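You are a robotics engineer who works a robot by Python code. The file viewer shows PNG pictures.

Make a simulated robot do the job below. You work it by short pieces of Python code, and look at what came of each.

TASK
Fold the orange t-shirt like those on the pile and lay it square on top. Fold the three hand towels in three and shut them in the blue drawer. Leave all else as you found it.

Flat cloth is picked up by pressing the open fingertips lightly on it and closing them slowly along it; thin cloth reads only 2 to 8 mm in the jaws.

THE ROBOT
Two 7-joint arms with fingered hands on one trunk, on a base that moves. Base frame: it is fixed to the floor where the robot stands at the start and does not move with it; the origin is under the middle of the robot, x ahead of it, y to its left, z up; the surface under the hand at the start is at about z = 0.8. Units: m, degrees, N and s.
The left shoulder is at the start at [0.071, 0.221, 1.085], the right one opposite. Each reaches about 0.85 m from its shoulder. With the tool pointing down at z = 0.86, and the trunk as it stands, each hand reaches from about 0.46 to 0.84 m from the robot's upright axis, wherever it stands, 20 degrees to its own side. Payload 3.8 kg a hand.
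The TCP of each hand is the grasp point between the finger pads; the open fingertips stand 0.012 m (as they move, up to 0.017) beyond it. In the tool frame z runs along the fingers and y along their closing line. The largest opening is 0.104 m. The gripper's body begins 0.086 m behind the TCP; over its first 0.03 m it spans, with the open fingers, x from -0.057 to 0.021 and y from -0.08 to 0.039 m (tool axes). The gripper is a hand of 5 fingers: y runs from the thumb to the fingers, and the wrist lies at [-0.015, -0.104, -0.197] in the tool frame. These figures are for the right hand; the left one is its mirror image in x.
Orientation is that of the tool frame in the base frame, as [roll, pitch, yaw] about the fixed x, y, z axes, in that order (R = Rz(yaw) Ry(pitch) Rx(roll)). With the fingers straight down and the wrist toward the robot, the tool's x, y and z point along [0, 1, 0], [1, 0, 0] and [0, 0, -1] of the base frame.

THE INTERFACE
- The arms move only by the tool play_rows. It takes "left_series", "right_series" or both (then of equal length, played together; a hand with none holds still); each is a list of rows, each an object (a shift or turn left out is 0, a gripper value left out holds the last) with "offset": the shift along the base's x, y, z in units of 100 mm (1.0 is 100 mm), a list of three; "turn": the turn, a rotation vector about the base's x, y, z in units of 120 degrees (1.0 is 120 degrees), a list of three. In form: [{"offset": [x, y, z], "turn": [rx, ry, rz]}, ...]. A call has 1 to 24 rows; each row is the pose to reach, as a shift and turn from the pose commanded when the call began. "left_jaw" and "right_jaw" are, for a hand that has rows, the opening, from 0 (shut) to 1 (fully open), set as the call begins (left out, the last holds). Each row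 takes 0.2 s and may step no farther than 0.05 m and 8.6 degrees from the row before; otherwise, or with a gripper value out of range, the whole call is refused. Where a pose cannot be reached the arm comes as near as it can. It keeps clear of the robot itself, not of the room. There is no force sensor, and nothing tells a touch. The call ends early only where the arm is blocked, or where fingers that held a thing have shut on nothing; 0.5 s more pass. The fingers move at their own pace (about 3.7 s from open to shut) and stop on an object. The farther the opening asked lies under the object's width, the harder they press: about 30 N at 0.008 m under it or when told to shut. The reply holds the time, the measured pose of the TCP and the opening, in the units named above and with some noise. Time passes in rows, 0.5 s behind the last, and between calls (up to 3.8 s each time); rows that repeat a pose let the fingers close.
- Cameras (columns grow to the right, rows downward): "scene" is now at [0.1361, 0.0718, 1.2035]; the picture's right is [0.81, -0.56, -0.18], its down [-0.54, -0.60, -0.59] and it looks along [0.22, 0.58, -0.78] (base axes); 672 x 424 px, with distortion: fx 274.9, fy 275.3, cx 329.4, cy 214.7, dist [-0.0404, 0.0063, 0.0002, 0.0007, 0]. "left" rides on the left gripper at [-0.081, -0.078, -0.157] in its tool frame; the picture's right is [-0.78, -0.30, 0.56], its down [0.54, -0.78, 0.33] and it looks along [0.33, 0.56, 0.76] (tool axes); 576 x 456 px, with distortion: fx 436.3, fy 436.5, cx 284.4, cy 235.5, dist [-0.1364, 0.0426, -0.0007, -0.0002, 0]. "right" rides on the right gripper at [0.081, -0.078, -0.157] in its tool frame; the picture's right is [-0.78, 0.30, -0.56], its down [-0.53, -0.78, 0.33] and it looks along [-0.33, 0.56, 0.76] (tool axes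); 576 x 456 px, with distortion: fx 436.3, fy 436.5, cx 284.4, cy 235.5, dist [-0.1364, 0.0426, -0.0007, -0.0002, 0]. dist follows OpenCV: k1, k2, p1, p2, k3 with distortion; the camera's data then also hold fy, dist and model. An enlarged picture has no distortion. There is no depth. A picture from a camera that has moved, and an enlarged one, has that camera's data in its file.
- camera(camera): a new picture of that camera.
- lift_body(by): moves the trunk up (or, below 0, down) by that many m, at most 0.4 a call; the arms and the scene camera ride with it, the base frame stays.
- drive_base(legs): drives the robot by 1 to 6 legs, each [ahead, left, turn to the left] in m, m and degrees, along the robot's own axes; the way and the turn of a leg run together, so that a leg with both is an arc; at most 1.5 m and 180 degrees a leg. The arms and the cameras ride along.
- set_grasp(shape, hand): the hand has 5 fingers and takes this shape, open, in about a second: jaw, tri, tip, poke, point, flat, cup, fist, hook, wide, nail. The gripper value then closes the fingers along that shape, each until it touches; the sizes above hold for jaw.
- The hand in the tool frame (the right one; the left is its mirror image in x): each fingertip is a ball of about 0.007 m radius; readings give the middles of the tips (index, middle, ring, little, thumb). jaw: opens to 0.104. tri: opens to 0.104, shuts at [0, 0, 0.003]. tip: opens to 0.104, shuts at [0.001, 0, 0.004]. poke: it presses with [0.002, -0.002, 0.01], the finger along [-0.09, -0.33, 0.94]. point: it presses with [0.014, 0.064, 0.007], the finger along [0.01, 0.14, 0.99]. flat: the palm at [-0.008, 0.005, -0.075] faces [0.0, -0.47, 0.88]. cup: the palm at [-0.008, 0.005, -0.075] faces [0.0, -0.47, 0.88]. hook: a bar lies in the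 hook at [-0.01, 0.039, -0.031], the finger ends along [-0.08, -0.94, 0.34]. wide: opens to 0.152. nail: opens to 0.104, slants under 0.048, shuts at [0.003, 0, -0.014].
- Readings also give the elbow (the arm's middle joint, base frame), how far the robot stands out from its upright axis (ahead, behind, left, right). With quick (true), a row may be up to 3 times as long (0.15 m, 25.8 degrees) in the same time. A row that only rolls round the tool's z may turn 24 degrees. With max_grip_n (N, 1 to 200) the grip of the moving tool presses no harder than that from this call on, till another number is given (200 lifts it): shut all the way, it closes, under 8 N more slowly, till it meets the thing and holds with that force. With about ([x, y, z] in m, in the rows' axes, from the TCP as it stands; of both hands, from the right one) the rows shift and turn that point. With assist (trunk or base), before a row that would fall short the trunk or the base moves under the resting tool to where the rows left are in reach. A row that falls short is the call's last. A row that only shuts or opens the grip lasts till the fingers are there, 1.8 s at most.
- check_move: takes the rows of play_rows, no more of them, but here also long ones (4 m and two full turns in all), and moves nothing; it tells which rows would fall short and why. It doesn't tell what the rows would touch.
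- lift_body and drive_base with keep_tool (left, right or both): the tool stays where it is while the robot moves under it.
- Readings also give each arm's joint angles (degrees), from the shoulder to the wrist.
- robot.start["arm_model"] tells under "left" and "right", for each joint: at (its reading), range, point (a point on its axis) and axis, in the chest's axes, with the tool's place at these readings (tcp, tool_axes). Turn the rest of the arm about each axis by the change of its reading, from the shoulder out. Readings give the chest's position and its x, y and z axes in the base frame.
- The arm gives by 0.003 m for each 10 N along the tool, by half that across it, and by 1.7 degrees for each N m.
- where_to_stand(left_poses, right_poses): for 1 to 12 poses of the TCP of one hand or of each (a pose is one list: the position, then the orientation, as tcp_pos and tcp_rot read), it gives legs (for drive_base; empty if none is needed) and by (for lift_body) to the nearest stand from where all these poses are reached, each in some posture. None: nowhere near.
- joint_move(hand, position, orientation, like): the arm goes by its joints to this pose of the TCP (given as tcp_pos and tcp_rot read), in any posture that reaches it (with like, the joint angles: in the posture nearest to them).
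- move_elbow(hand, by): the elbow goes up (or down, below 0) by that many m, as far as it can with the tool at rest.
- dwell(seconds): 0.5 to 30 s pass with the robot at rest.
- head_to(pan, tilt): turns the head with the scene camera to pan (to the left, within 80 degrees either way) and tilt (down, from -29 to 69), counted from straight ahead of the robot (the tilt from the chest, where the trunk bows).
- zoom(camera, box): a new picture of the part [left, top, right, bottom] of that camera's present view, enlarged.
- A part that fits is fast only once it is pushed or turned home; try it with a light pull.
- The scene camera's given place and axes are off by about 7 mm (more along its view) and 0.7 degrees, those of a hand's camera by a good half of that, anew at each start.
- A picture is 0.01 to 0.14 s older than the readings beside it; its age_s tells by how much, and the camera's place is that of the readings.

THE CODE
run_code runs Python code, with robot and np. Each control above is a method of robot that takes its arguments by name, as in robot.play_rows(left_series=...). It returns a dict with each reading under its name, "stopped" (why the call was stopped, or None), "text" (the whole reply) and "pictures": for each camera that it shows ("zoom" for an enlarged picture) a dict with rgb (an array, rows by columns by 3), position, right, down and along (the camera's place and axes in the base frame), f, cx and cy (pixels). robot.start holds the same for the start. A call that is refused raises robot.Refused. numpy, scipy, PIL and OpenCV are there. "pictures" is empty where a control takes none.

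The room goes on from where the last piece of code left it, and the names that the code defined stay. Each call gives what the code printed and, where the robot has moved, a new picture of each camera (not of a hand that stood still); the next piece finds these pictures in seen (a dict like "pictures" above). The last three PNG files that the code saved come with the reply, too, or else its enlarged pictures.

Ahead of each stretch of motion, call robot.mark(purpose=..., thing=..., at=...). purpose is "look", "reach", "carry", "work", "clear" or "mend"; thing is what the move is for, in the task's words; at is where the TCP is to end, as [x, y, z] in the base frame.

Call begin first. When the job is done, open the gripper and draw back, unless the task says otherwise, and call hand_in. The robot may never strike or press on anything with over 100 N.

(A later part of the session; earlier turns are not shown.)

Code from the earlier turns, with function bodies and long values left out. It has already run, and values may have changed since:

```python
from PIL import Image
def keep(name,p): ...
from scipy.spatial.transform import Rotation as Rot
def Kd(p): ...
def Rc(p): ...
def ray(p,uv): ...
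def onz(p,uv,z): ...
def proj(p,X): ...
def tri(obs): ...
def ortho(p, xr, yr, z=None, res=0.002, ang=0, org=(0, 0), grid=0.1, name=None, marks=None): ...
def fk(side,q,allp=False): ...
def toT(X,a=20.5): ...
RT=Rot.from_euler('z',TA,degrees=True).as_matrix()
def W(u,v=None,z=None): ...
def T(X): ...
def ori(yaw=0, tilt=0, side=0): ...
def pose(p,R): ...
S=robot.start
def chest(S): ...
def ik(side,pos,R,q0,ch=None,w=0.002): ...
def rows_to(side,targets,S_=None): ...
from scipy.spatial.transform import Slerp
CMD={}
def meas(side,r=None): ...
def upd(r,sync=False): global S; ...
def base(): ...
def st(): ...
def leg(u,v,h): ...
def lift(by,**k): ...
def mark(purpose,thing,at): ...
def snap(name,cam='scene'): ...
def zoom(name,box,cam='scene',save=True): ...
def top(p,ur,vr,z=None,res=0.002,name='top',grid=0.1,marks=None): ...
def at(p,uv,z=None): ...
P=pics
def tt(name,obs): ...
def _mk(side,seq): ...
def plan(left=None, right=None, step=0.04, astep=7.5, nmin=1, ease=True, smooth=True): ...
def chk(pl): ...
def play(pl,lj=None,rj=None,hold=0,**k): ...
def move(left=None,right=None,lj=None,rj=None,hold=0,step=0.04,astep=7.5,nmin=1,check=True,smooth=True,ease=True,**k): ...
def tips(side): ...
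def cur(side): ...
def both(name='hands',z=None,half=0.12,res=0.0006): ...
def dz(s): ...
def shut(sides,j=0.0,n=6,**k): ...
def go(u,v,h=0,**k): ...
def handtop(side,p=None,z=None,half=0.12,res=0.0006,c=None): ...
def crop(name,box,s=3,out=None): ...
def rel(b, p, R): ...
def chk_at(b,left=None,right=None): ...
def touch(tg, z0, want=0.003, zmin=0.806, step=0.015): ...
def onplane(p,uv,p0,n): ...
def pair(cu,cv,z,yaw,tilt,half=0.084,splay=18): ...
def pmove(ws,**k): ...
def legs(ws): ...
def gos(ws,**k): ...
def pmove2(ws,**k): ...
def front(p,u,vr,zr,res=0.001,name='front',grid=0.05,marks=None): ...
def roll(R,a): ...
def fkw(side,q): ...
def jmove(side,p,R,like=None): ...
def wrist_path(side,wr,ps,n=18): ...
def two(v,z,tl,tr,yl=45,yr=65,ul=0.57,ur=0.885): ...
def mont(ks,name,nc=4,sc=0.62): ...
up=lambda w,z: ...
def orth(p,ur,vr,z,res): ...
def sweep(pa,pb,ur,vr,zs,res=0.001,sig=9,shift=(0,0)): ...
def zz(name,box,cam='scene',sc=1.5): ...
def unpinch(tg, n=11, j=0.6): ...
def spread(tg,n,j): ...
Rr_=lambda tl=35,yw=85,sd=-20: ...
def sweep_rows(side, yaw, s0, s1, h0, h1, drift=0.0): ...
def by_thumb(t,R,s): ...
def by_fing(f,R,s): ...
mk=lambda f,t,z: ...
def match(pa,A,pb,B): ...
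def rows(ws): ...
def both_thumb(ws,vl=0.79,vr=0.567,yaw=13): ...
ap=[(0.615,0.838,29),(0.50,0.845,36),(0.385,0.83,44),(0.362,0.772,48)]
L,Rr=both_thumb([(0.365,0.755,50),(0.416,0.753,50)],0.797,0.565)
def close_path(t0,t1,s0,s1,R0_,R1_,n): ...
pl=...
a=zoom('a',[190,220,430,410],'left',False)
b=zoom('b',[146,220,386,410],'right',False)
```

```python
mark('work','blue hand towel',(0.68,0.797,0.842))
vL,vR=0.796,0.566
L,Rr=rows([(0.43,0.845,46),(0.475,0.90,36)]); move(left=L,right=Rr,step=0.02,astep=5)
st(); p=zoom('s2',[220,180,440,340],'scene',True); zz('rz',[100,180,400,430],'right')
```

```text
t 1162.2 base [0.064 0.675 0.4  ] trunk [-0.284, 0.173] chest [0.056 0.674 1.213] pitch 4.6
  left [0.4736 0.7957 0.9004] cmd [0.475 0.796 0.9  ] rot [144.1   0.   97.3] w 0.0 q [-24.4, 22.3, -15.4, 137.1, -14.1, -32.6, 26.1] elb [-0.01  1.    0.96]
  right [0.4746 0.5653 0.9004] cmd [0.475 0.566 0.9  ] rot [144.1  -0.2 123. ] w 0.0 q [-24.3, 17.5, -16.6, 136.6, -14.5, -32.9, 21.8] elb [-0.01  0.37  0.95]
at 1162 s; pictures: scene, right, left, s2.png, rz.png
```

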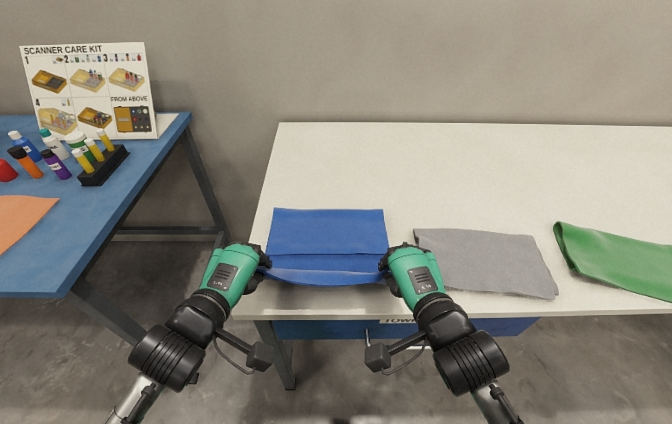

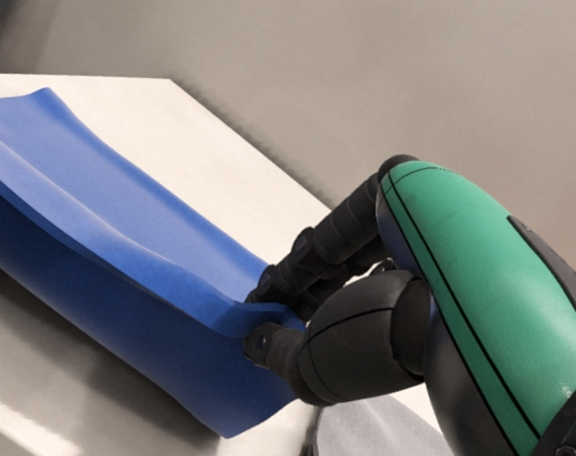

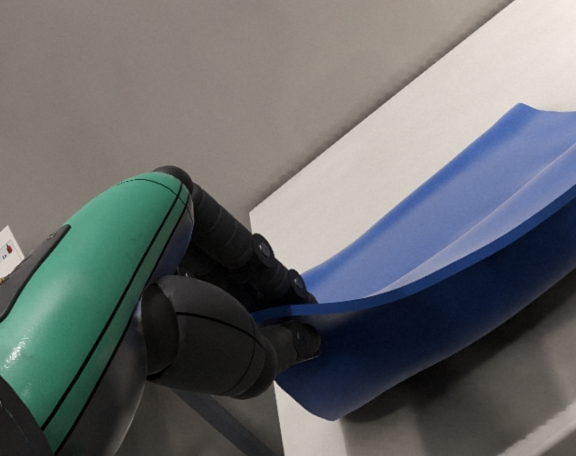

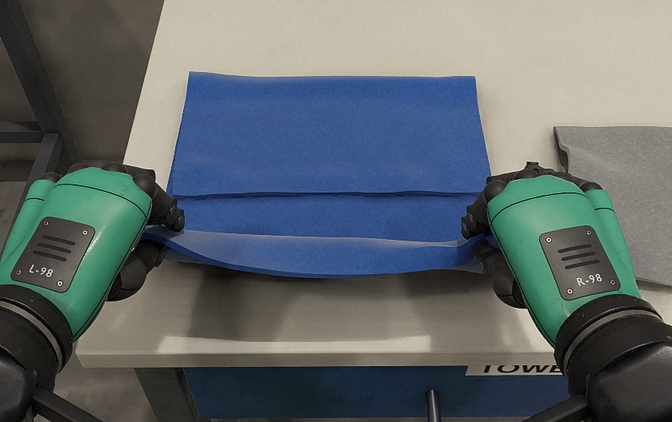

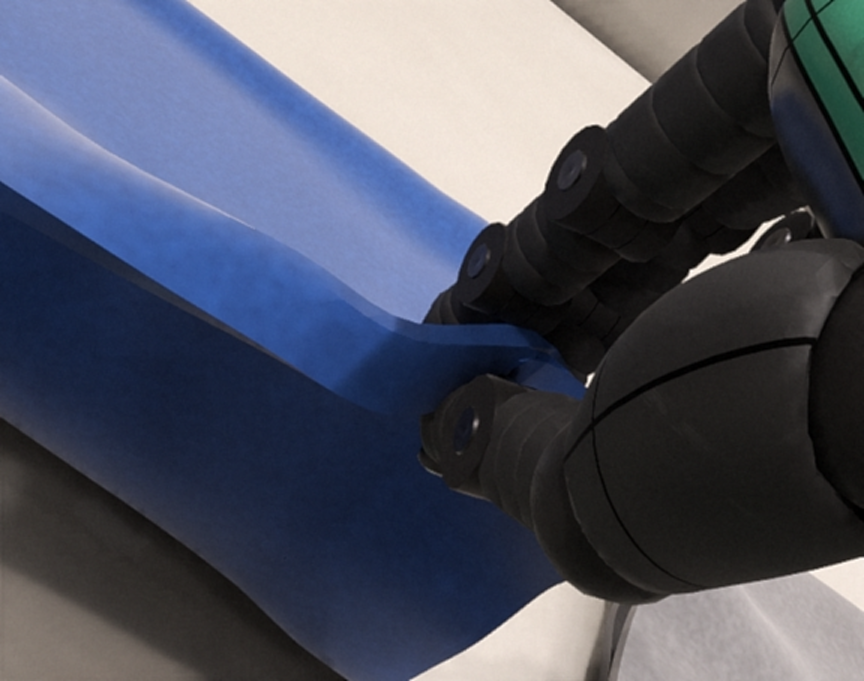

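```python
p=P['s2']; print(at(p,[(178,197),(330,194),(488,195)],0.808).round(3)); print(at(p,[(190,72),(330,78),(475,76)],0.822).round(3)); print(at(p,[(100,353),(560,353)],0.80).round(3))
```

```text
[[0.559 0.814 0.808]
 [0.562 0.678 0.808]
 [0.561 0.536 0.808]]
[[0.703 0.821 0.822]
 [0.695 0.679 0.822]
 [0.698 0.532 0.822]]
[[0.42  0.854 0.8  ]
 [0.42  0.501 0.8  ]]
at 1162 s; pictures: none, as the robot has not moved
```

```python
L,Rr=rows([(0.52,0.93,26),(0.562,0.932,14),(0.622,0.888,-4),(0.676,0.846,-20)])
print(chk(plan(L,Rr,step=0.02,astep=5))[:300]); move(left=L,right=Rr,step=0.02,astep=5)
st(); p=zoom('s2',[220,170,440,320],'scene',True)
top(P['s2'],(0.48,0.78),(0.48,0.88),z=0.815,res=0.0006,name='t',grid=0.05,marks=np.vstack([tips('left'),tips('right')]))
```

```text
every row is in reach
t 1165.4 base [0.064 0.675 0.4  ] trunk [-0.284, 0.173] chest [0.057 0.674 1.212] pitch 4.6
  left [0.674  0.7951 0.8468] cmd [0.676 0.796 0.846] rot [-159.7    0.2   97.1] w 0.0 q [54.8, 7.4, -30.4, 55.9, 25.9, -82.5, 7.0] elb [0.34 0.92 1.04]
  right [0.6752 0.5662 0.8467] cmd [0.676 0.566 0.846] rot [-160.1    0.   123.5] w 0.0 q [55.6, 6.8, -32.5, 55.3, 26.4, -81.7, 8.9] elb [0.34 0.43 1.05]
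at 1165 s; pictures: scene, right, left, s2.png, t.png
```

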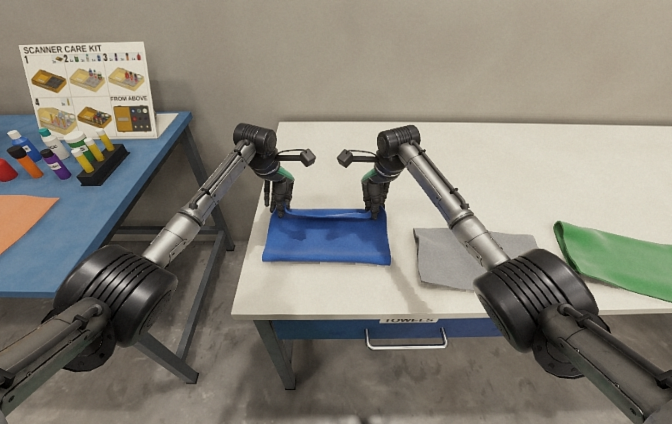

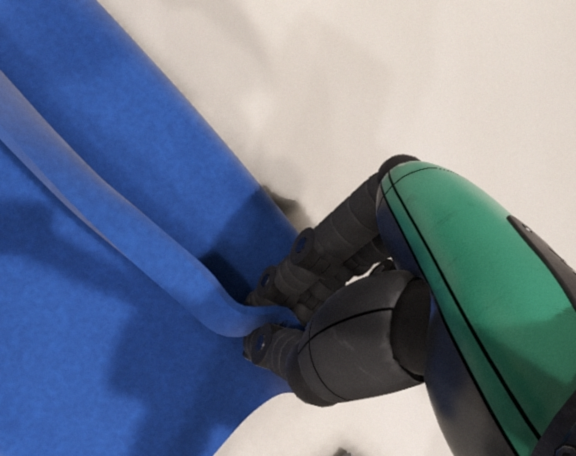

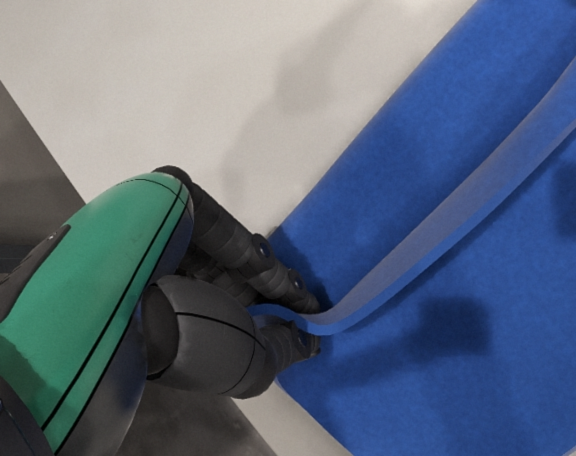

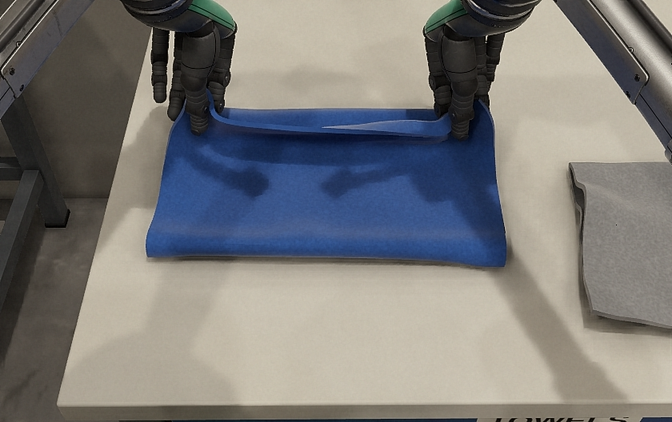

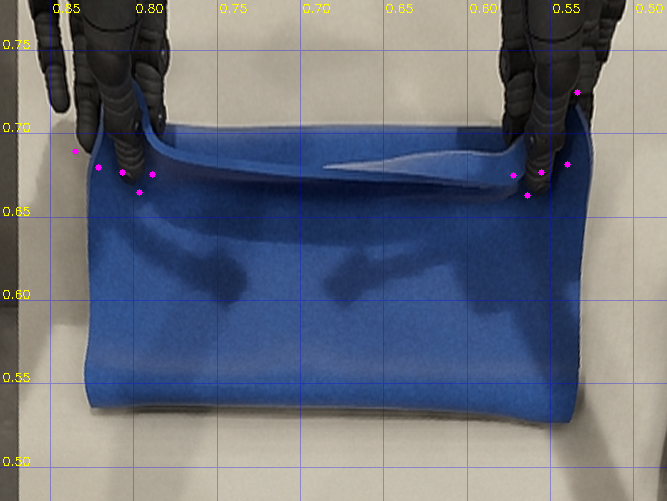

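```python
vL,vR=0.798,0.564
L,Rr=rows([(0.696,0.846,-18)]); move(left=L,right=Rr,step=0.012)
mark('clear','blue hand towel',(0.76,0.798,0.89))
shut(['left','right'],0.25,n=4)
L,Rr=rows([(0.728,0.842,-10),(0.755,0.848,-2),(0.76,0.895,6)]); print(chk(plan(L,Rr,step=0.018))[:300]); move(left=L,right=Rr,step=0.018)
st(); p=zoom('s2',[220,170,440,320],'scene',True)
top(P['s2'],(0.48,0.78),(0.48,0.88),z=0.815,res=0.0006,name='t',grid=0.05)
```

```text
every row is in reach
t 1169.8 base [0.064 0.675 0.4  ] trunk [-0.284, 0.173] chest [0.057 0.674 1.212] pitch 4.6
  left [0.7582 0.7979 0.8955] cmd [0.76  0.798 0.895] rot [174.1  -0.1  97.1] w 0.0266 q [53.0, 11.3, -29.5, 62.1, 24.0, -59.7, 7.7] elb [0.33 0.94 1.04]
  right [0.7594 0.5638 0.8949] cmd [0.76  0.564 0.895] rot [174.    0.1 123.2] w 0.0263 q [53.2, 9.7, -29.6, 61.4, 22.1, -59.6, 9.1] elb [0.33 0.42 1.04]
at 1170 s; pictures: scene, right, left, s2.png, t.png
```

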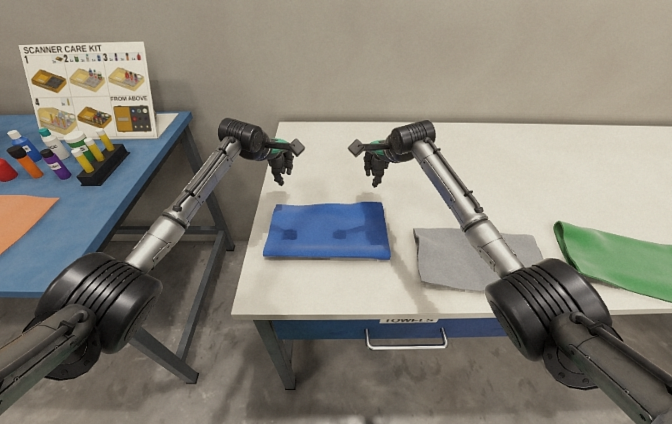

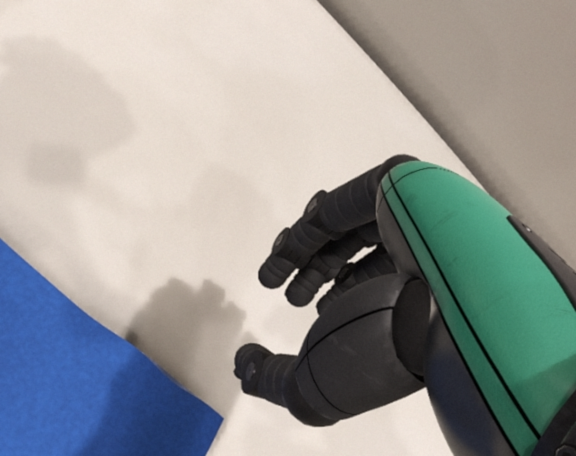

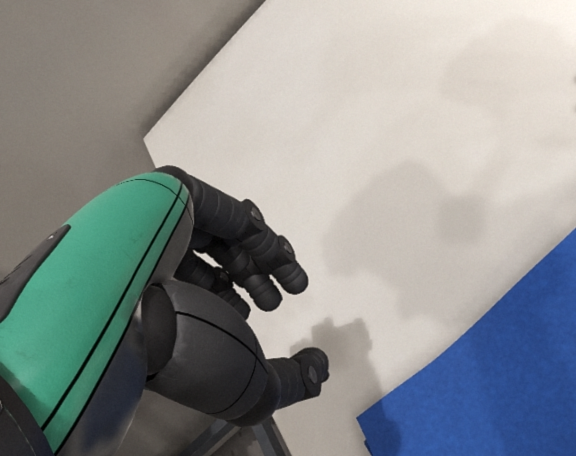

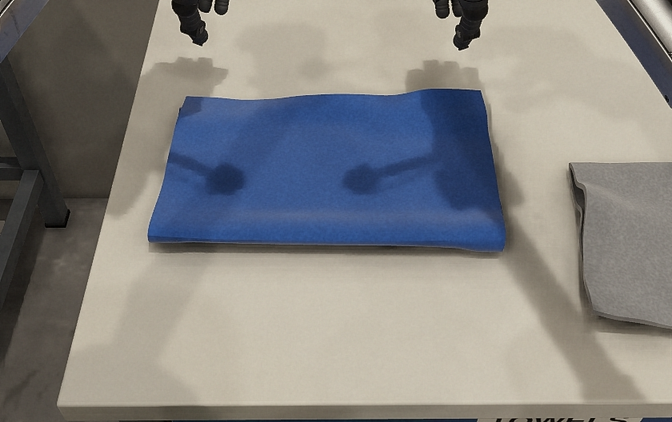

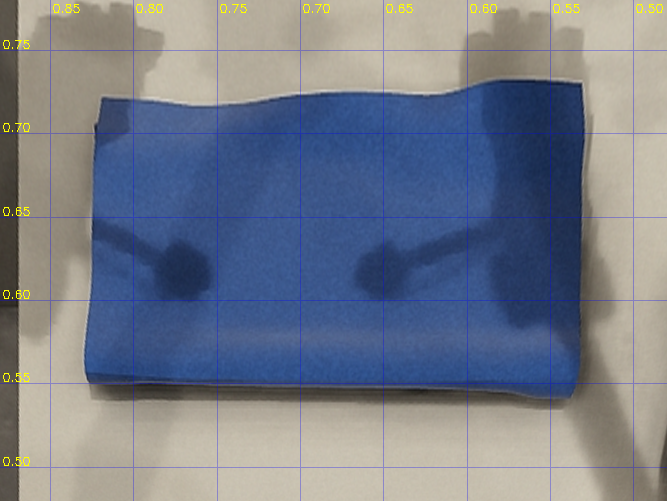

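```python
mark('carry','blue hand towel',(0.50,0.76,0.825))
s=0.041
def both_fing(ws,vl,vr,yaw=13,dzr=0.001):
    return [(by_fing((u,vl,z),ori(-yaw,t),s),ori(-yaw,t)) for u,z,t in ws],[(by_fing((u,vr,z+dzr),ori(yaw,t),s),ori(yaw,t)) for u,z,t in ws]
L,Rr=both_fing([(0.68,0.875,2),(0.64,0.845,0),(0.635,0.8165,0)],0.782,0.578); move(left=L,right=Rr,step=0.025); print(dz('left'),dz('right'))
L,Rr=both_fing([(0.515,0.8165,0)],0.757,0.553); print(chk(plan(L,Rr))[:200]); move(left=L,right=Rr,step=0.018); print(dz('left'),dz('right'))
cl,cr=cur('left'),cur('right')
move(left=[((cl[0],cl[1],0.86),None)],right=[((cr[0],cr[1],0.86),None)],step=0.02)
st(); p=zoom('s2',[220,200,460,360],'scene',True)
```

```text
0.0026000000000000467 0.0024999999999999467
every row is in reach
0.0022999999999999687 0.0020000000000000018
t 1174.9 base [0.064 0.675 0.4  ] trunk [-0.284, 0.173] chest [0.056 0.674 1.212] pitch 4.6
  left [0.4932 0.7615 0.8607] cmd [0.495  0.7616 0.86  ] rot [179.9   0.1  97.4] w 0.0259 q [14.1, 25.7, -32.6, 123.2, 10.8, -81.9, 29.2] elb [0.16 1.01 0.95]
  right [0.4942 0.548  0.861 ] cmd [0.495  0.5484 0.86  ] rot [180.   -0.1 123.3] w 0.0234 q [12.7, 33.8, -29.2, 125.1, 17.5, -78.4, 29.7] elb [0.16 0.3  0.97]
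at 1175 s; pictures: scene, right, left, s2.png
```

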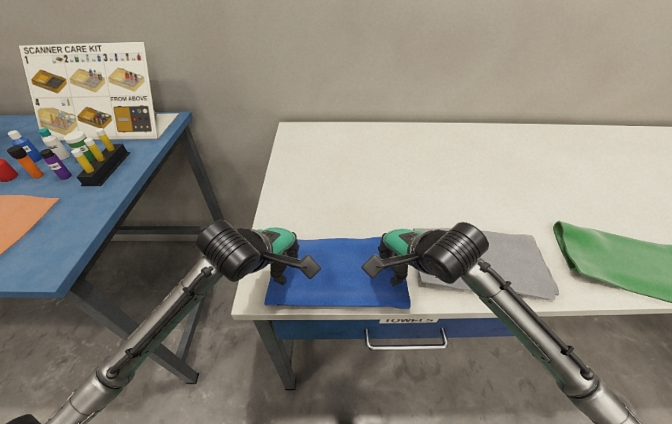

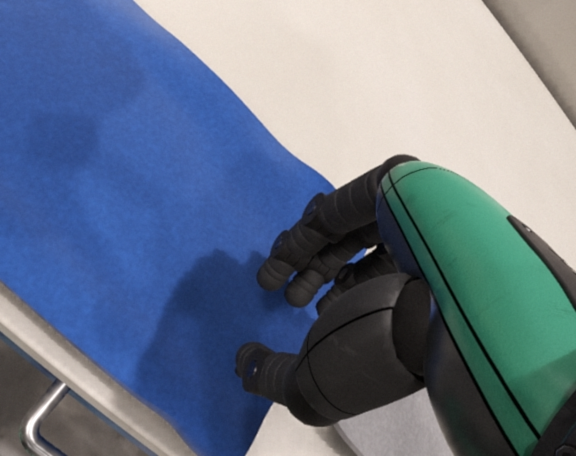

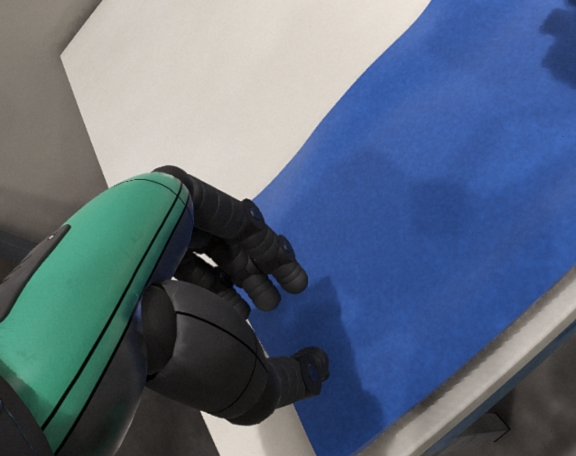

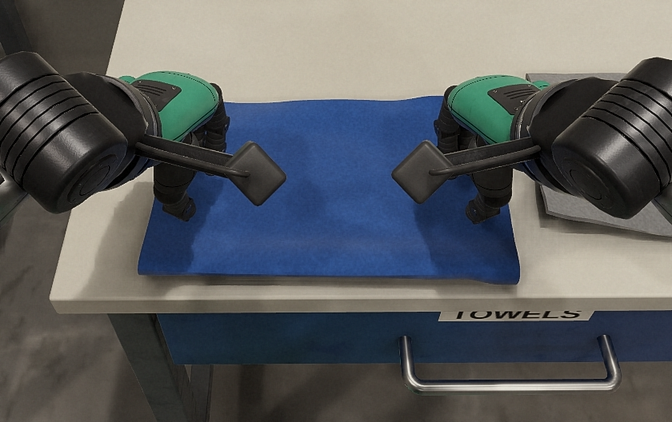

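```python
snap('hA','scene')
mark('reach','blue drawer',(0.39,0.50,0.66))
move(left=[((0.53,0.85,1.02),ori(-13,25))],right=[((0.52,0.47,0.93),ori(5,35))])
go(-0.19,0.62,0)
lift(-0.13)
st(); snap('hB','scene'); p=zoom('s2',[230,170,520,350],'scene',True)
```

```text
t 1181.2 base [-0.192  0.62  -0.3  ] trunk [-0.154, 0.303] chest [-0.155  0.62   1.076] pitch 13.6
  left [0.2805 0.7939 0.8419] cmd [0.2805 0.7939 0.8419] rot [160.6   1.   96.9] w 0.0259 q [7.9, 38.5, -5.6, 143.9, 22.6, -70.6, 24.9] elb [-0.11  1.02  0.84]
  right [0.2624 0.4132 0.7936] cmd [0.2624 0.4132 0.7936] rot [145.7  -0.1 115. ] w 0.0241 q [-19.5, 26.0, -0.9, 144.0, -4.5, -39.1, 27.0] elb [-0.24  0.27  0.83]
at 1181 s; pictures: scene, right, left, s2.png
```

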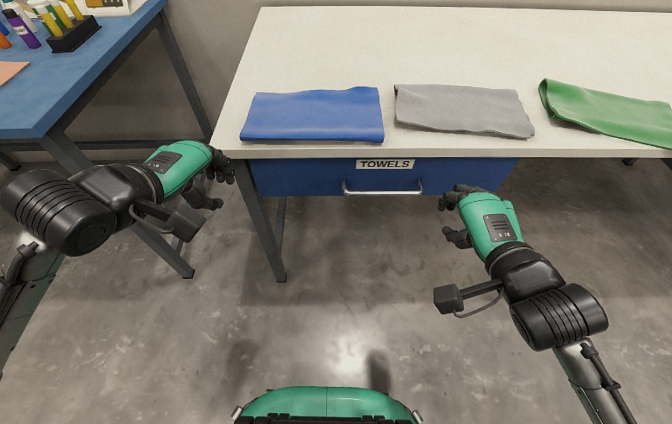

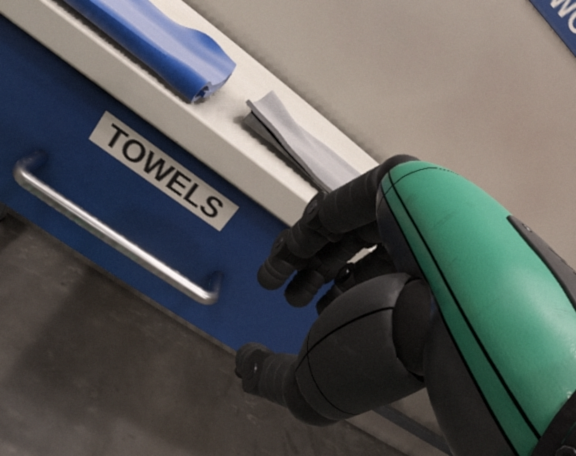

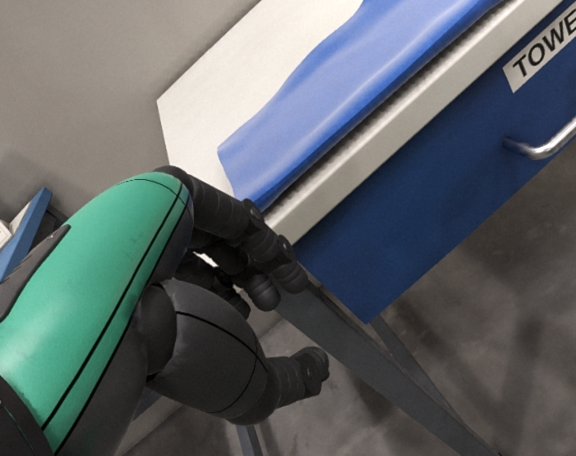

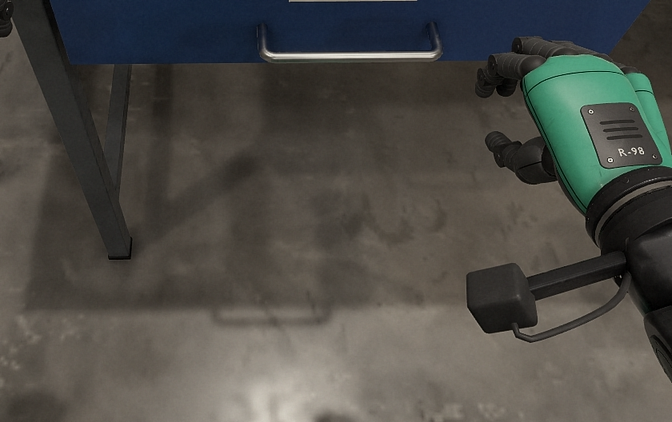

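```python
snap('l1','left'); snap('r1','right')
zz('hr',[0,100,260,320],'right'); zz('hl',[440,40,576,180],'left'); zz('hs',[325,145,440,205],'scene')
```

```text
at 1181 s; pictures: hr.png, hl.png, hs.png
```

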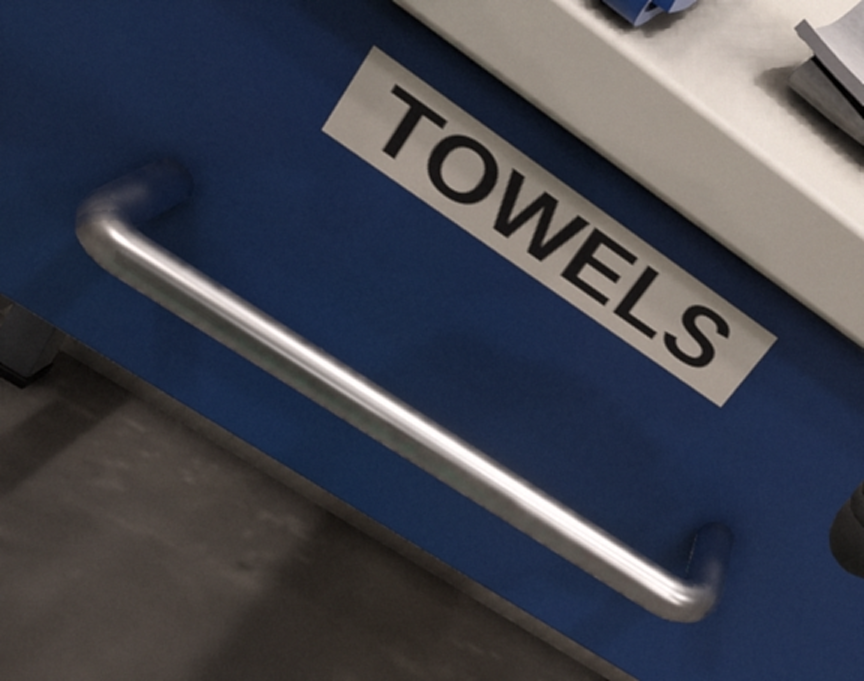

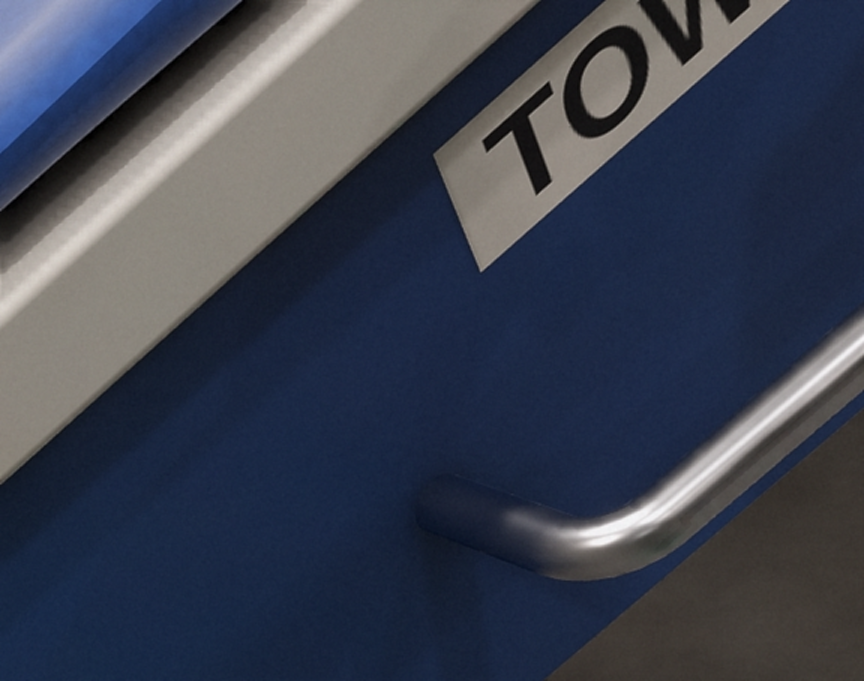

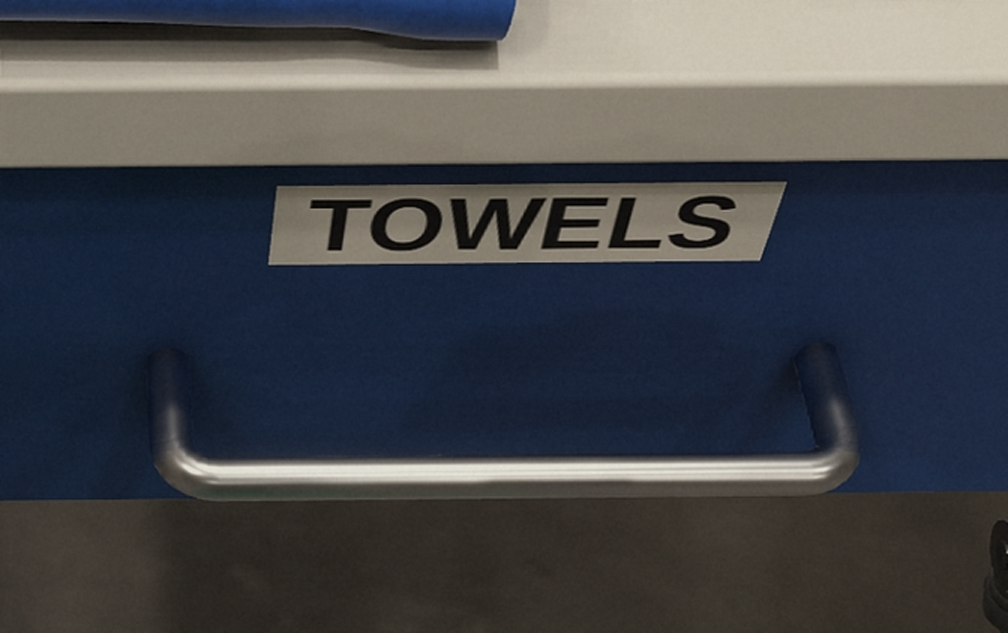

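```python
f=lambda x,y:(x/1.5,y/1.5)
tt('label BL',[('hr',f(322,130)),('hl',f(481,272))]); tt('label BL s',[('hr',f(322,130)),('hs',f(269,265))])
tt('label TL',[('hr',f(374,46)),('hl',f(433,154))]); tt('label BR s',[('hr',f(722,407)),('hs',f(761,261))])
tt('post L',[('hr',f(172,178)),('hl',f(438,503))])
tt('bend L',[('hr',f(100,228)),('hl',f(592,548))]); tt('bend L s',[('hr',f(100,228)),('hs',f(180,468))]); tt('bend R s',[('hr',f(692,598)),('hs',f(833,463))])
tt('front BL',[('l1',(368,323)),('hB',(259.5,196))])
for u in (0.425,0.43): print(u,np.round(onplane(P['hl'],[f(300,212),f(170,170)],np.array([u,0,0]),np.array([1,0,0])),3).tolist(),np.round(onplane(P['hr'],[f(600,160),f(640,70)],np.array([u,0,0]),np.array([1,0,0])),3).tolist())
print(np.round(onplane(P['hB'],[(259.5,196),(497,193),(248,159),(518,158)],np.array([0.43,0,0]),np.array([1,0,0])),3))
```

```text
label BL [0.4495 0.563  0.7227] [0.0046, 0.0046]
label BL s [0.4208 0.5565 0.7385] [0.0025, 0.0025]
label TL [0.4495 0.5629 0.7511] [0.0049, 0.0049]
label BR s [0.4162 0.4346 0.7422] [0.0008, 0.0008]
post L [0.4485 0.5888 0.6856] [0.0046, 0.0046]
bend L [0.4123 0.5856 0.684 ] [0.0031, 0.0031]
bend L s [0.3865 0.5782 0.7008] [0.0033, 0.0033]
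bend R s [0.3745 0.4166 0.7131] [0.0008, 0.0008]
front BL [0.4466 0.8023 0.612 ] [0.0021, 0.0021]
0.425 [[0.425, 0.602, 0.772], [0.425, 0.618, 0.795]] [[0.425, 0.496, 0.776], [0.425, 0.501, 0.801]]
0.43 [[0.43, 0.599, 0.769], [0.43, 0.615, 0.792]] [[0.43, 0.497, 0.774], [0.43, 0.501, 0.799]]
[[0.43  0.795 0.63 ]
 [0.43  0.188 0.639]
 [0.43  0.794 0.759]
 [0.43  0.202 0.761]]
at 1181 s; pictures: none, as the robot has not moved
```

```python
r=robot.set_grasp(shape='hook',hand='right'); upd(r); print(S['right_fingertips'],S['right_gripper_width'],S['right_shape'])
def by_pt(p,R,loc): return tuple(np.array(p)-(RT.T@R)@np.array(loc))
HB=[-0.01,0.039,-0.031]
Rh=ori(0,62)
seq=[(0.33,0.497,0.745),(0.395,0.497,0.735),(0.395,0.497,0.695),(0.25,0.497,0.695),(0.10,0.497,0.695)]
print(chk(plan(right=[(by_pt(p,Rh,HB),Rh) for p in seq]))[:400])
Rt=RT.T@Rh
print(np.round([Rt@(np.array(t)-HB) for t in S['right_fingertips']],3))
```

```text
[[0.0079, 0.0338, -0.0164], [-0.0102, 0.0377, -0.0092], [-0.0271, 0.0339, -0.014], [-0.0463, 0.0249, -0.0276], [0.0478, 0.0496, -0.042]] 0.04 hook
right hand would fall short: row 12, 13, 14, 15, 16 (row 12: the arm would meet the robot's body; short by 0.01 m and 0.0 degrees; no clear posture reaches the last pose from here; it does with the base 0.0 m ahead and 0.1 to the left; it does with the tool turned by [13.0, 5.0, 26.0] degrees about the base axes; with assist the robot looks for a place from which the rows are in reach)
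[[ 0.01   0.018 -0.011]
 [ 0.019 -0.    -0.011]
 [ 0.013 -0.017 -0.012]
 [-0.004 -0.036 -0.014]
 [-0.005  0.058  0.015]]
at 1183 s; pictures: scene, right
```

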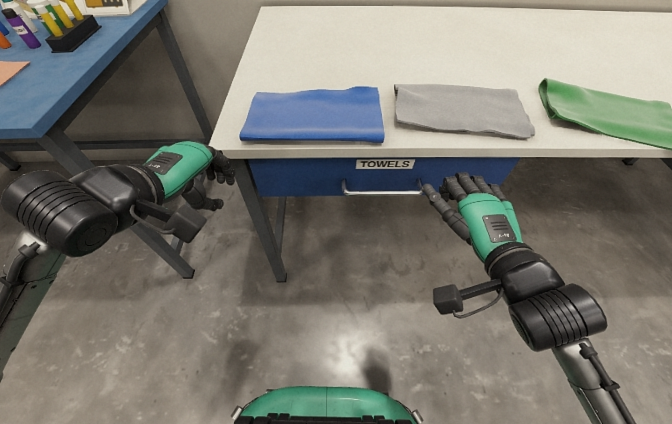

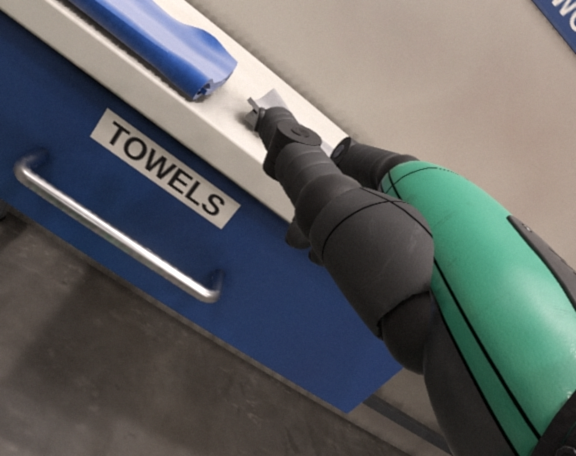

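```python
for yw,tl in [(12,62),(12,50),(20,55),(15,42)]:
    Rh=ori(yw,tl); c=chk(plan(right=[(by_pt(p,Rh,HB),Rh) for p in [(0.33,0.48,0.745),(0.395,0.48,0.735),(0.395,0.48,0.695),(0.25,0.48,0.695),(0.10,0.48,0.695)]]))
    print(yw,tl,c[:260])
```

```text
12 62 right hand would fall short: row 13, 14, 15, 16 (row 13: the arm would meet the robot's body; short by 0.012 m and 0.0 degrees; no clear posture reaches the last pose from here; it does with the base 0.071 m ahead and 0.071 to the left; it does with the tool t
12 50 right hand would fall short: row 13, 14, 15, 16 (row 13: the arm would meet the robot's body; short by 0.018 m and 0.0 degrees; the last pose is in reach with the trunk moved by -0.1 m; with assist the robot looks for a place from which the rows are in reach)
20 55 right hand would fall short: row 16 (row 16: the arm would meet the robot's body; short by 0.016 m and 0.0 degrees; the last pose is in reach with the trunk moved by -0.1 m; with assist the robot looks for a place from which the rows are in reach)
15 42 right hand would fall short: row 14, 15, 16 (row 14: the arm would meet the robot's body; short by 0.012 m and 0.0 degrees; the last pose is in reach with the trunk moved by -0.05 m; with assist the robot looks for a place from which the rows are in reach)
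at 1183 s; pictures: scene
```

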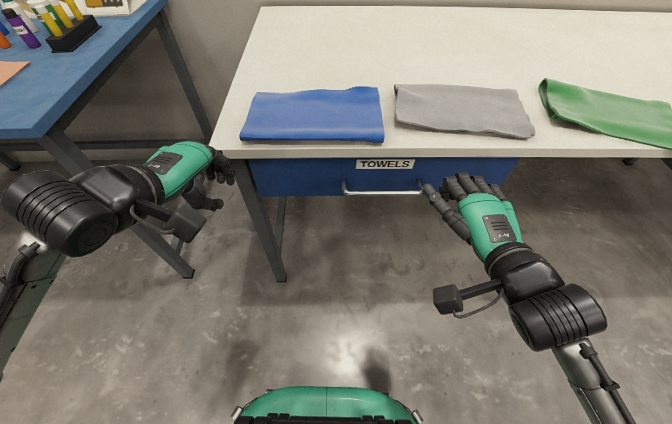

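```python
for b in [(-0.26,0.655,0),(-0.28,0.655,0)]:
  for yw,tl in [(10,62),(12,55)]:
    Rh=ori(yw,tl); c=chk_at(b,right=[(by_pt(p,Rh,HB),Rh) for p in [(0.33,0.49,0.745),(0.405,0.49,0.735),(0.405,0.49,0.695),(0.25,0.49,0.695),(0.07,0.49,0.695)]])
    print(b,yw,tl,c[:200])
```

```text
(-0.26, 0.655, 0) 10 62 right hand would fall short: row 18, 19 (row 18: the arm would meet the robot's body; short by 0.009 m and 0.0 degrees; no clear posture reaches the last pose from here; it does with the base 0.071 m 
(-0.26, 0.655, 0) 12 55 every row is in reach
(-0.28, 0.655, 0) 10 62 right hand would fall short: row 19 (row 19: the arm would meet the robot's body; short by 0.006 m and 0.0 degrees; no clear posture reaches the last pose from here; it does with the base 0.071 m ahea
(-0.28, 0.655, 0) 12 55 every row is in reach
at 1183 s; pictures: scene
```

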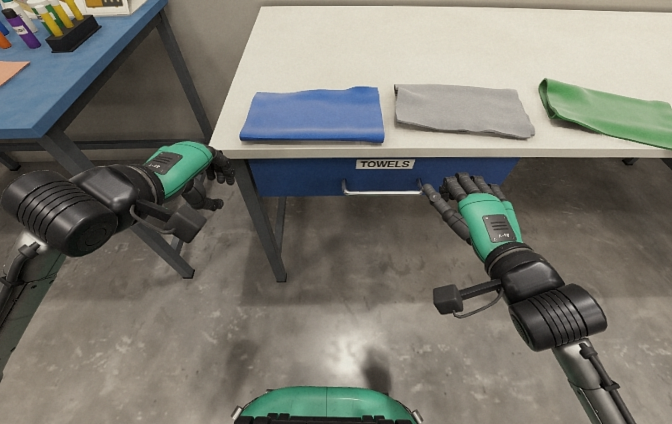

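```python
go(-0.26,0.655,0)
Rh=ori(12,56)
move(left=[((0.30,0.83,0.92),ori(-13,35))],right=[(by_pt((0.30,0.49,0.745),Rh,HB),Rh)],step=0.03)
snap('r1','right'); snap('l1','left')
move(right=[(by_pt((0.355,0.49,0.738),Rh,HB),Rh)],step=0.025)
snap('r2','right'); st()
Image.fromarray(np.hstack([P['r1']['rgb'],P['r2']['rgb']])).save('two.png'); zz('hs',[335,130,470,215],'scene')
```

```text
t 1187.2 base [-0.26  0.65  0.2 ] trunk [-0.154, 0.302] chest [-0.222  0.655  1.076] pitch 13.7
  left [0.2996 0.83   0.9202] cmd [0.3  0.83 0.92] rot [145.    0.1  97. ] w 0.0259 q [23.2, 34.7, -8.4, 134.3, 20.8, -61.3, 22.1] elb [-0.11  1.04  0.83]
  right [0.3563 0.5009 0.6892] cmd [0.3567 0.5006 0.6883] rot [124.    0.  122.2] w 0.04 q [8.9, 7.7, -8.0, 90.0, -16.9, 9.6, 23.7] elb [-0.18  0.4   0.78]
at 1187 s; pictures: scene, right, left, two.png, hs.png
```

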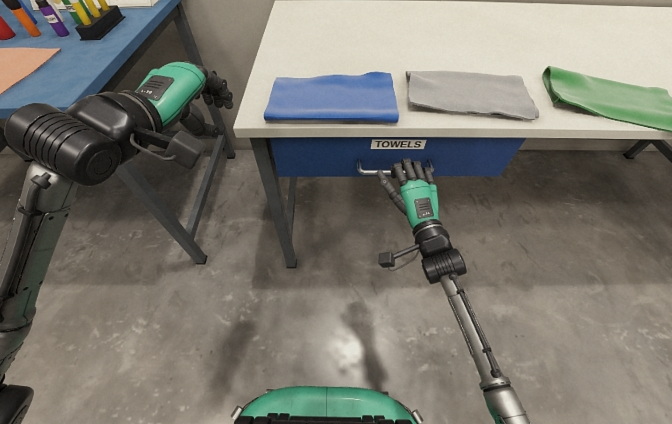

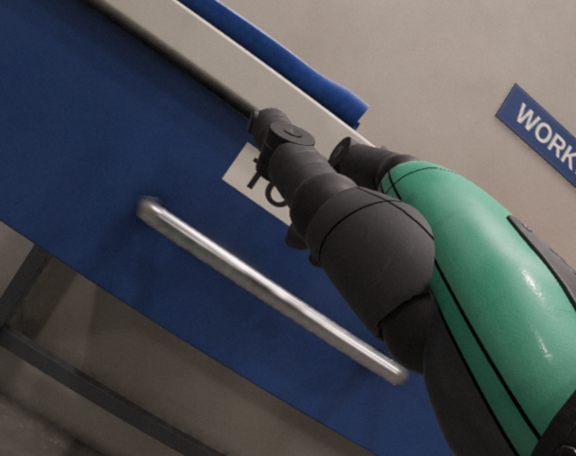

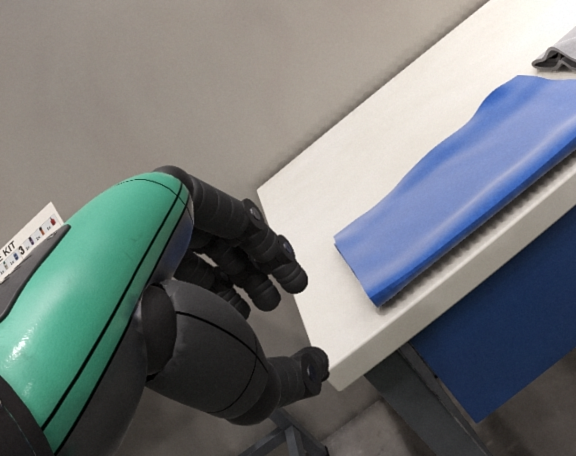

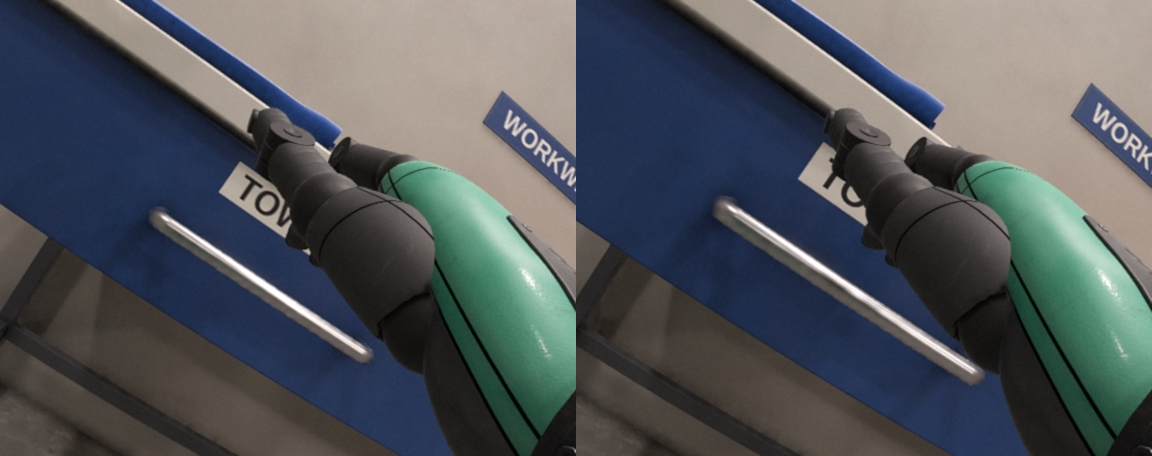

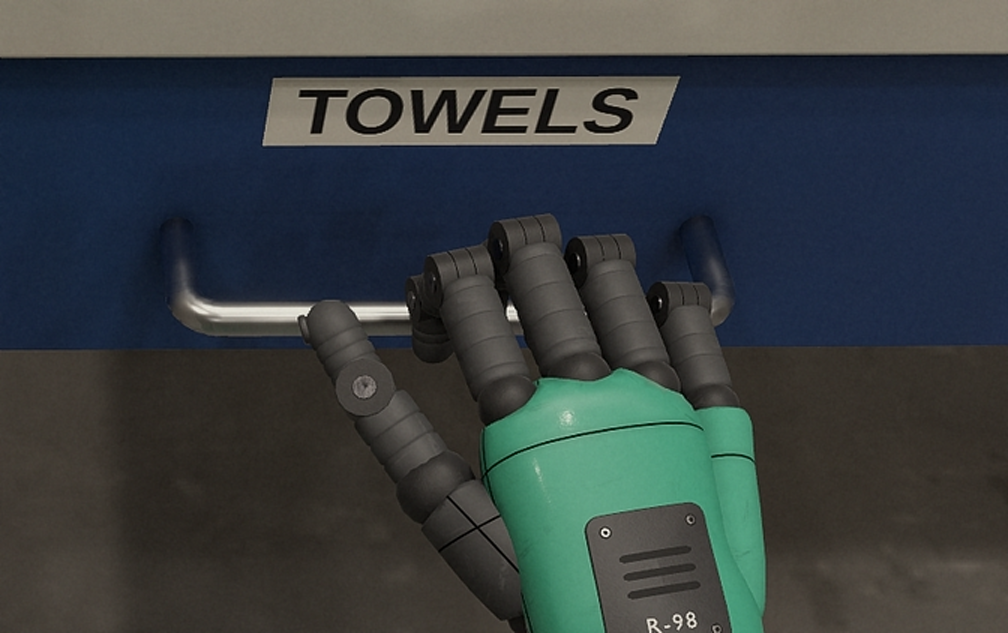

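```python
tt('L',[('r1',(159,216.5)),('r2',(147,208))]); tt('R',[('r1',(364,354)),('r2',(399,374))]); tt('label',[('r1',(218.5,187)),('r2',(222,178))])
tt('L s',[('r2',(147,208)),('hs',f(188,310))]); tt('label s',[('r2',(222,178)),('hs',f(262,145))])
tt('idx s',[('r2',(296,236)),('hs',f(428,345))]); print(np.round(tips('right'),4))
for u in (0.39,0.40,0.41): print(u,np.round(onplane(P['r2'],[(147,208),(399,374)],np.array([u,0,0]),np.array([1,0,0])),4).tolist(),np.round(onplane(P['hs'],[f(188,310),f(715,308)],np.array([u,0,0]),np.array([1,0,0])),4).tolist())
```

```text
L [0.3818 0.5783 0.6948] [0.0006, 0.0006]
R [0.4025 0.412  0.6915] [0.0001, 0.0001]
label [0.6056 0.57   0.7399] [0.0004, 0.0004]
L s [0.3862 0.5796 0.6936] [0.0007, 0.0007]
label s [0.4244 0.5582 0.7291] [0.001, 0.001]
idx s [0.3449 0.5148 0.7217] [0.0021, 0.0021]
[[0.3596 0.5098 0.7268]
 [0.3707 0.4933 0.7251]
 [0.3668 0.475  0.7235]
 [0.3532 0.4523 0.7233]
 [0.3395 0.5478 0.7524]]
0.39 [[0.39, 0.5796, 0.6934], [0.39, 0.4191, 0.6926]] [[0.39, 0.5796, 0.6892], [0.39, 0.4064, 0.6902]]
0.4 [[0.4, 0.5812, 0.6925], [0.4, 0.4134, 0.6917]] [[0.4, 0.578, 0.6786], [0.4, 0.401, 0.6797]]
0.41 [[0.41, 0.5828, 0.6917], [0.41, 0.4078, 0.6908]] [[0.41, 0.5763, 0.668], [0.41, 0.3956, 0.6691]]
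at 1187 s; pictures: none, as the robot has not moved
```

```python
def dev(side): return (T(meas(side)[0])-T(CMD[side][0])).round(4)
move(right=[(by_pt((0.38,0.495,0.728),Rh,HB),Rh),(by_pt((0.406,0.495,0.726),Rh,HB),Rh)],step=0.012); print(dev('right'),S['right_fingertips'])
move(right=[(by_pt((0.405,0.495,0.696),Rh,HB),Rh)],step=0.01); print(dev('right'),S['right_fingertips'])
zz('hs',[335,130,470,215],'scene'); zz('hr',[150,100,450,380],'right')
```

```text
[-0.0001 -0.     -0.0001] [[0.008, 0.034, -0.0168], [-0.0104, 0.0368, -0.0097], [-0.0275, 0.0312, -0.0151], [-0.0469, 0.021, -0.0299], [0.0494, 0.0486, -0.041]]
[0.0013 0.0002 0.0147] [[0.0081, 0.0365, -0.0162], [-0.0104, 0.0368, -0.0097], [-0.0275, 0.0312, -0.0151], [-0.0465, 0.0263, -0.0313], [0.0494, 0.0486, -0.041]]
at 1190 s; pictures: scene, right, hs.png, hr.png
```

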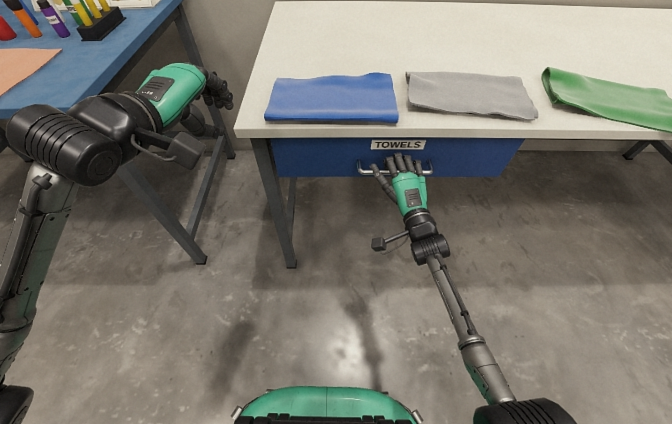

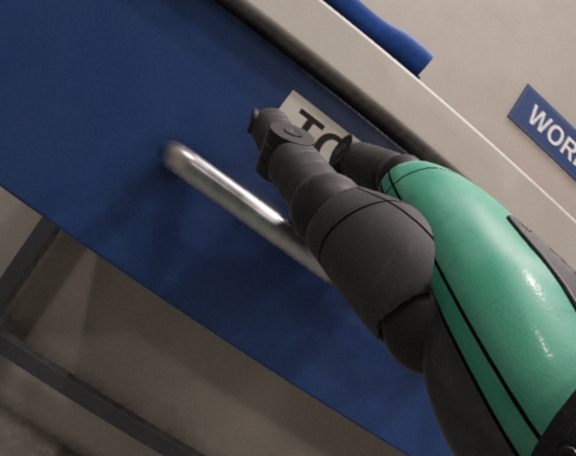

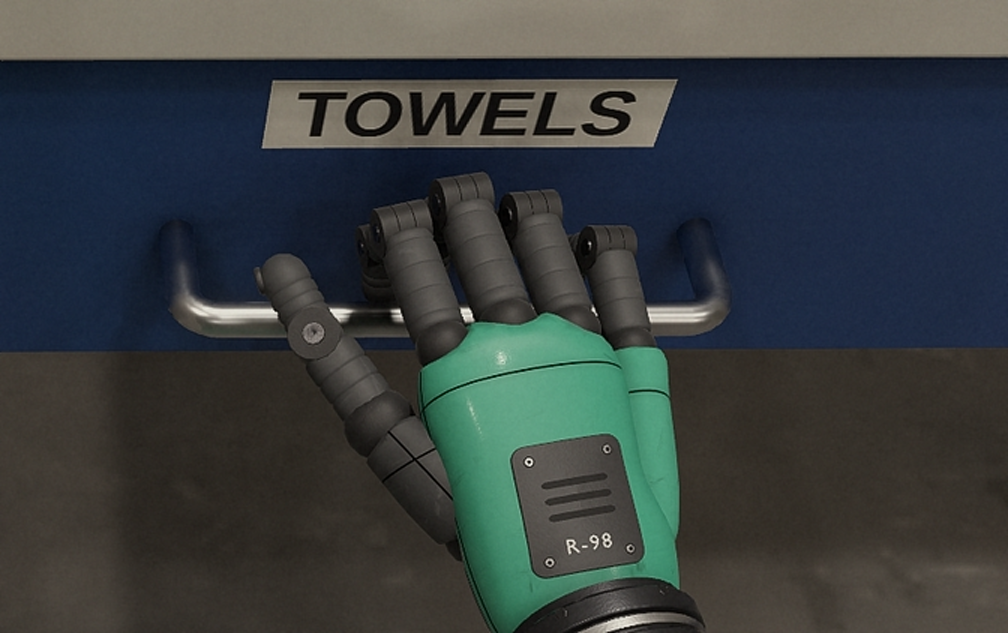

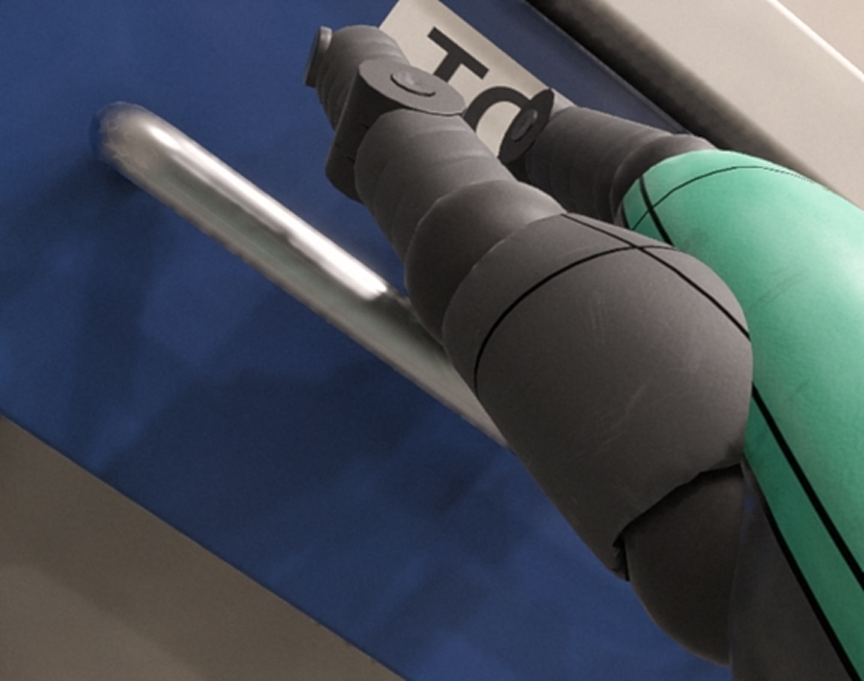

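```python
move(right=[(by_pt((0.408,0.495,0.712),Rh,HB),Rh),(by_pt((0.417,0.495,0.711),Rh,HB),Rh)],step=0.008); print(dev('right'),S['right_fingertips'])
move(right=[(by_pt((0.416,0.495,0.698),Rh,HB),Rh)],step=0.008); print(dev('right'),S['right_fingertips'])
zz('hs',[335,130,470,215],'scene'); print(np.round(tips('right'),4))
```

```text
[0.0002 0.0011 0.0058] [[0.0071, 0.0333, -0.0168], [-0.0096, 0.037, -0.0107], [-0.0275, 0.0312, -0.0151], [-0.046, 0.0168, -0.0314], [0.0494, 0.0486, -0.041]]
[-0.0005  0.0003  0.0002] [[0.0071, 0.0333, -0.0168], [-0.0096, 0.037, -0.0107], [-0.0275, 0.0312, -0.0151], [-0.0459, 0.0213, -0.0298], [0.0494, 0.0486, -0.041]]
[[0.4204 0.5137 0.6855]
 [0.4308 0.4989 0.6851]
 [0.4278 0.4799 0.6828]
 [0.4142 0.4583 0.6828]
 [0.4005 0.5527 0.7118]]
at 1193 s; pictures: scene, right, hs.png
```

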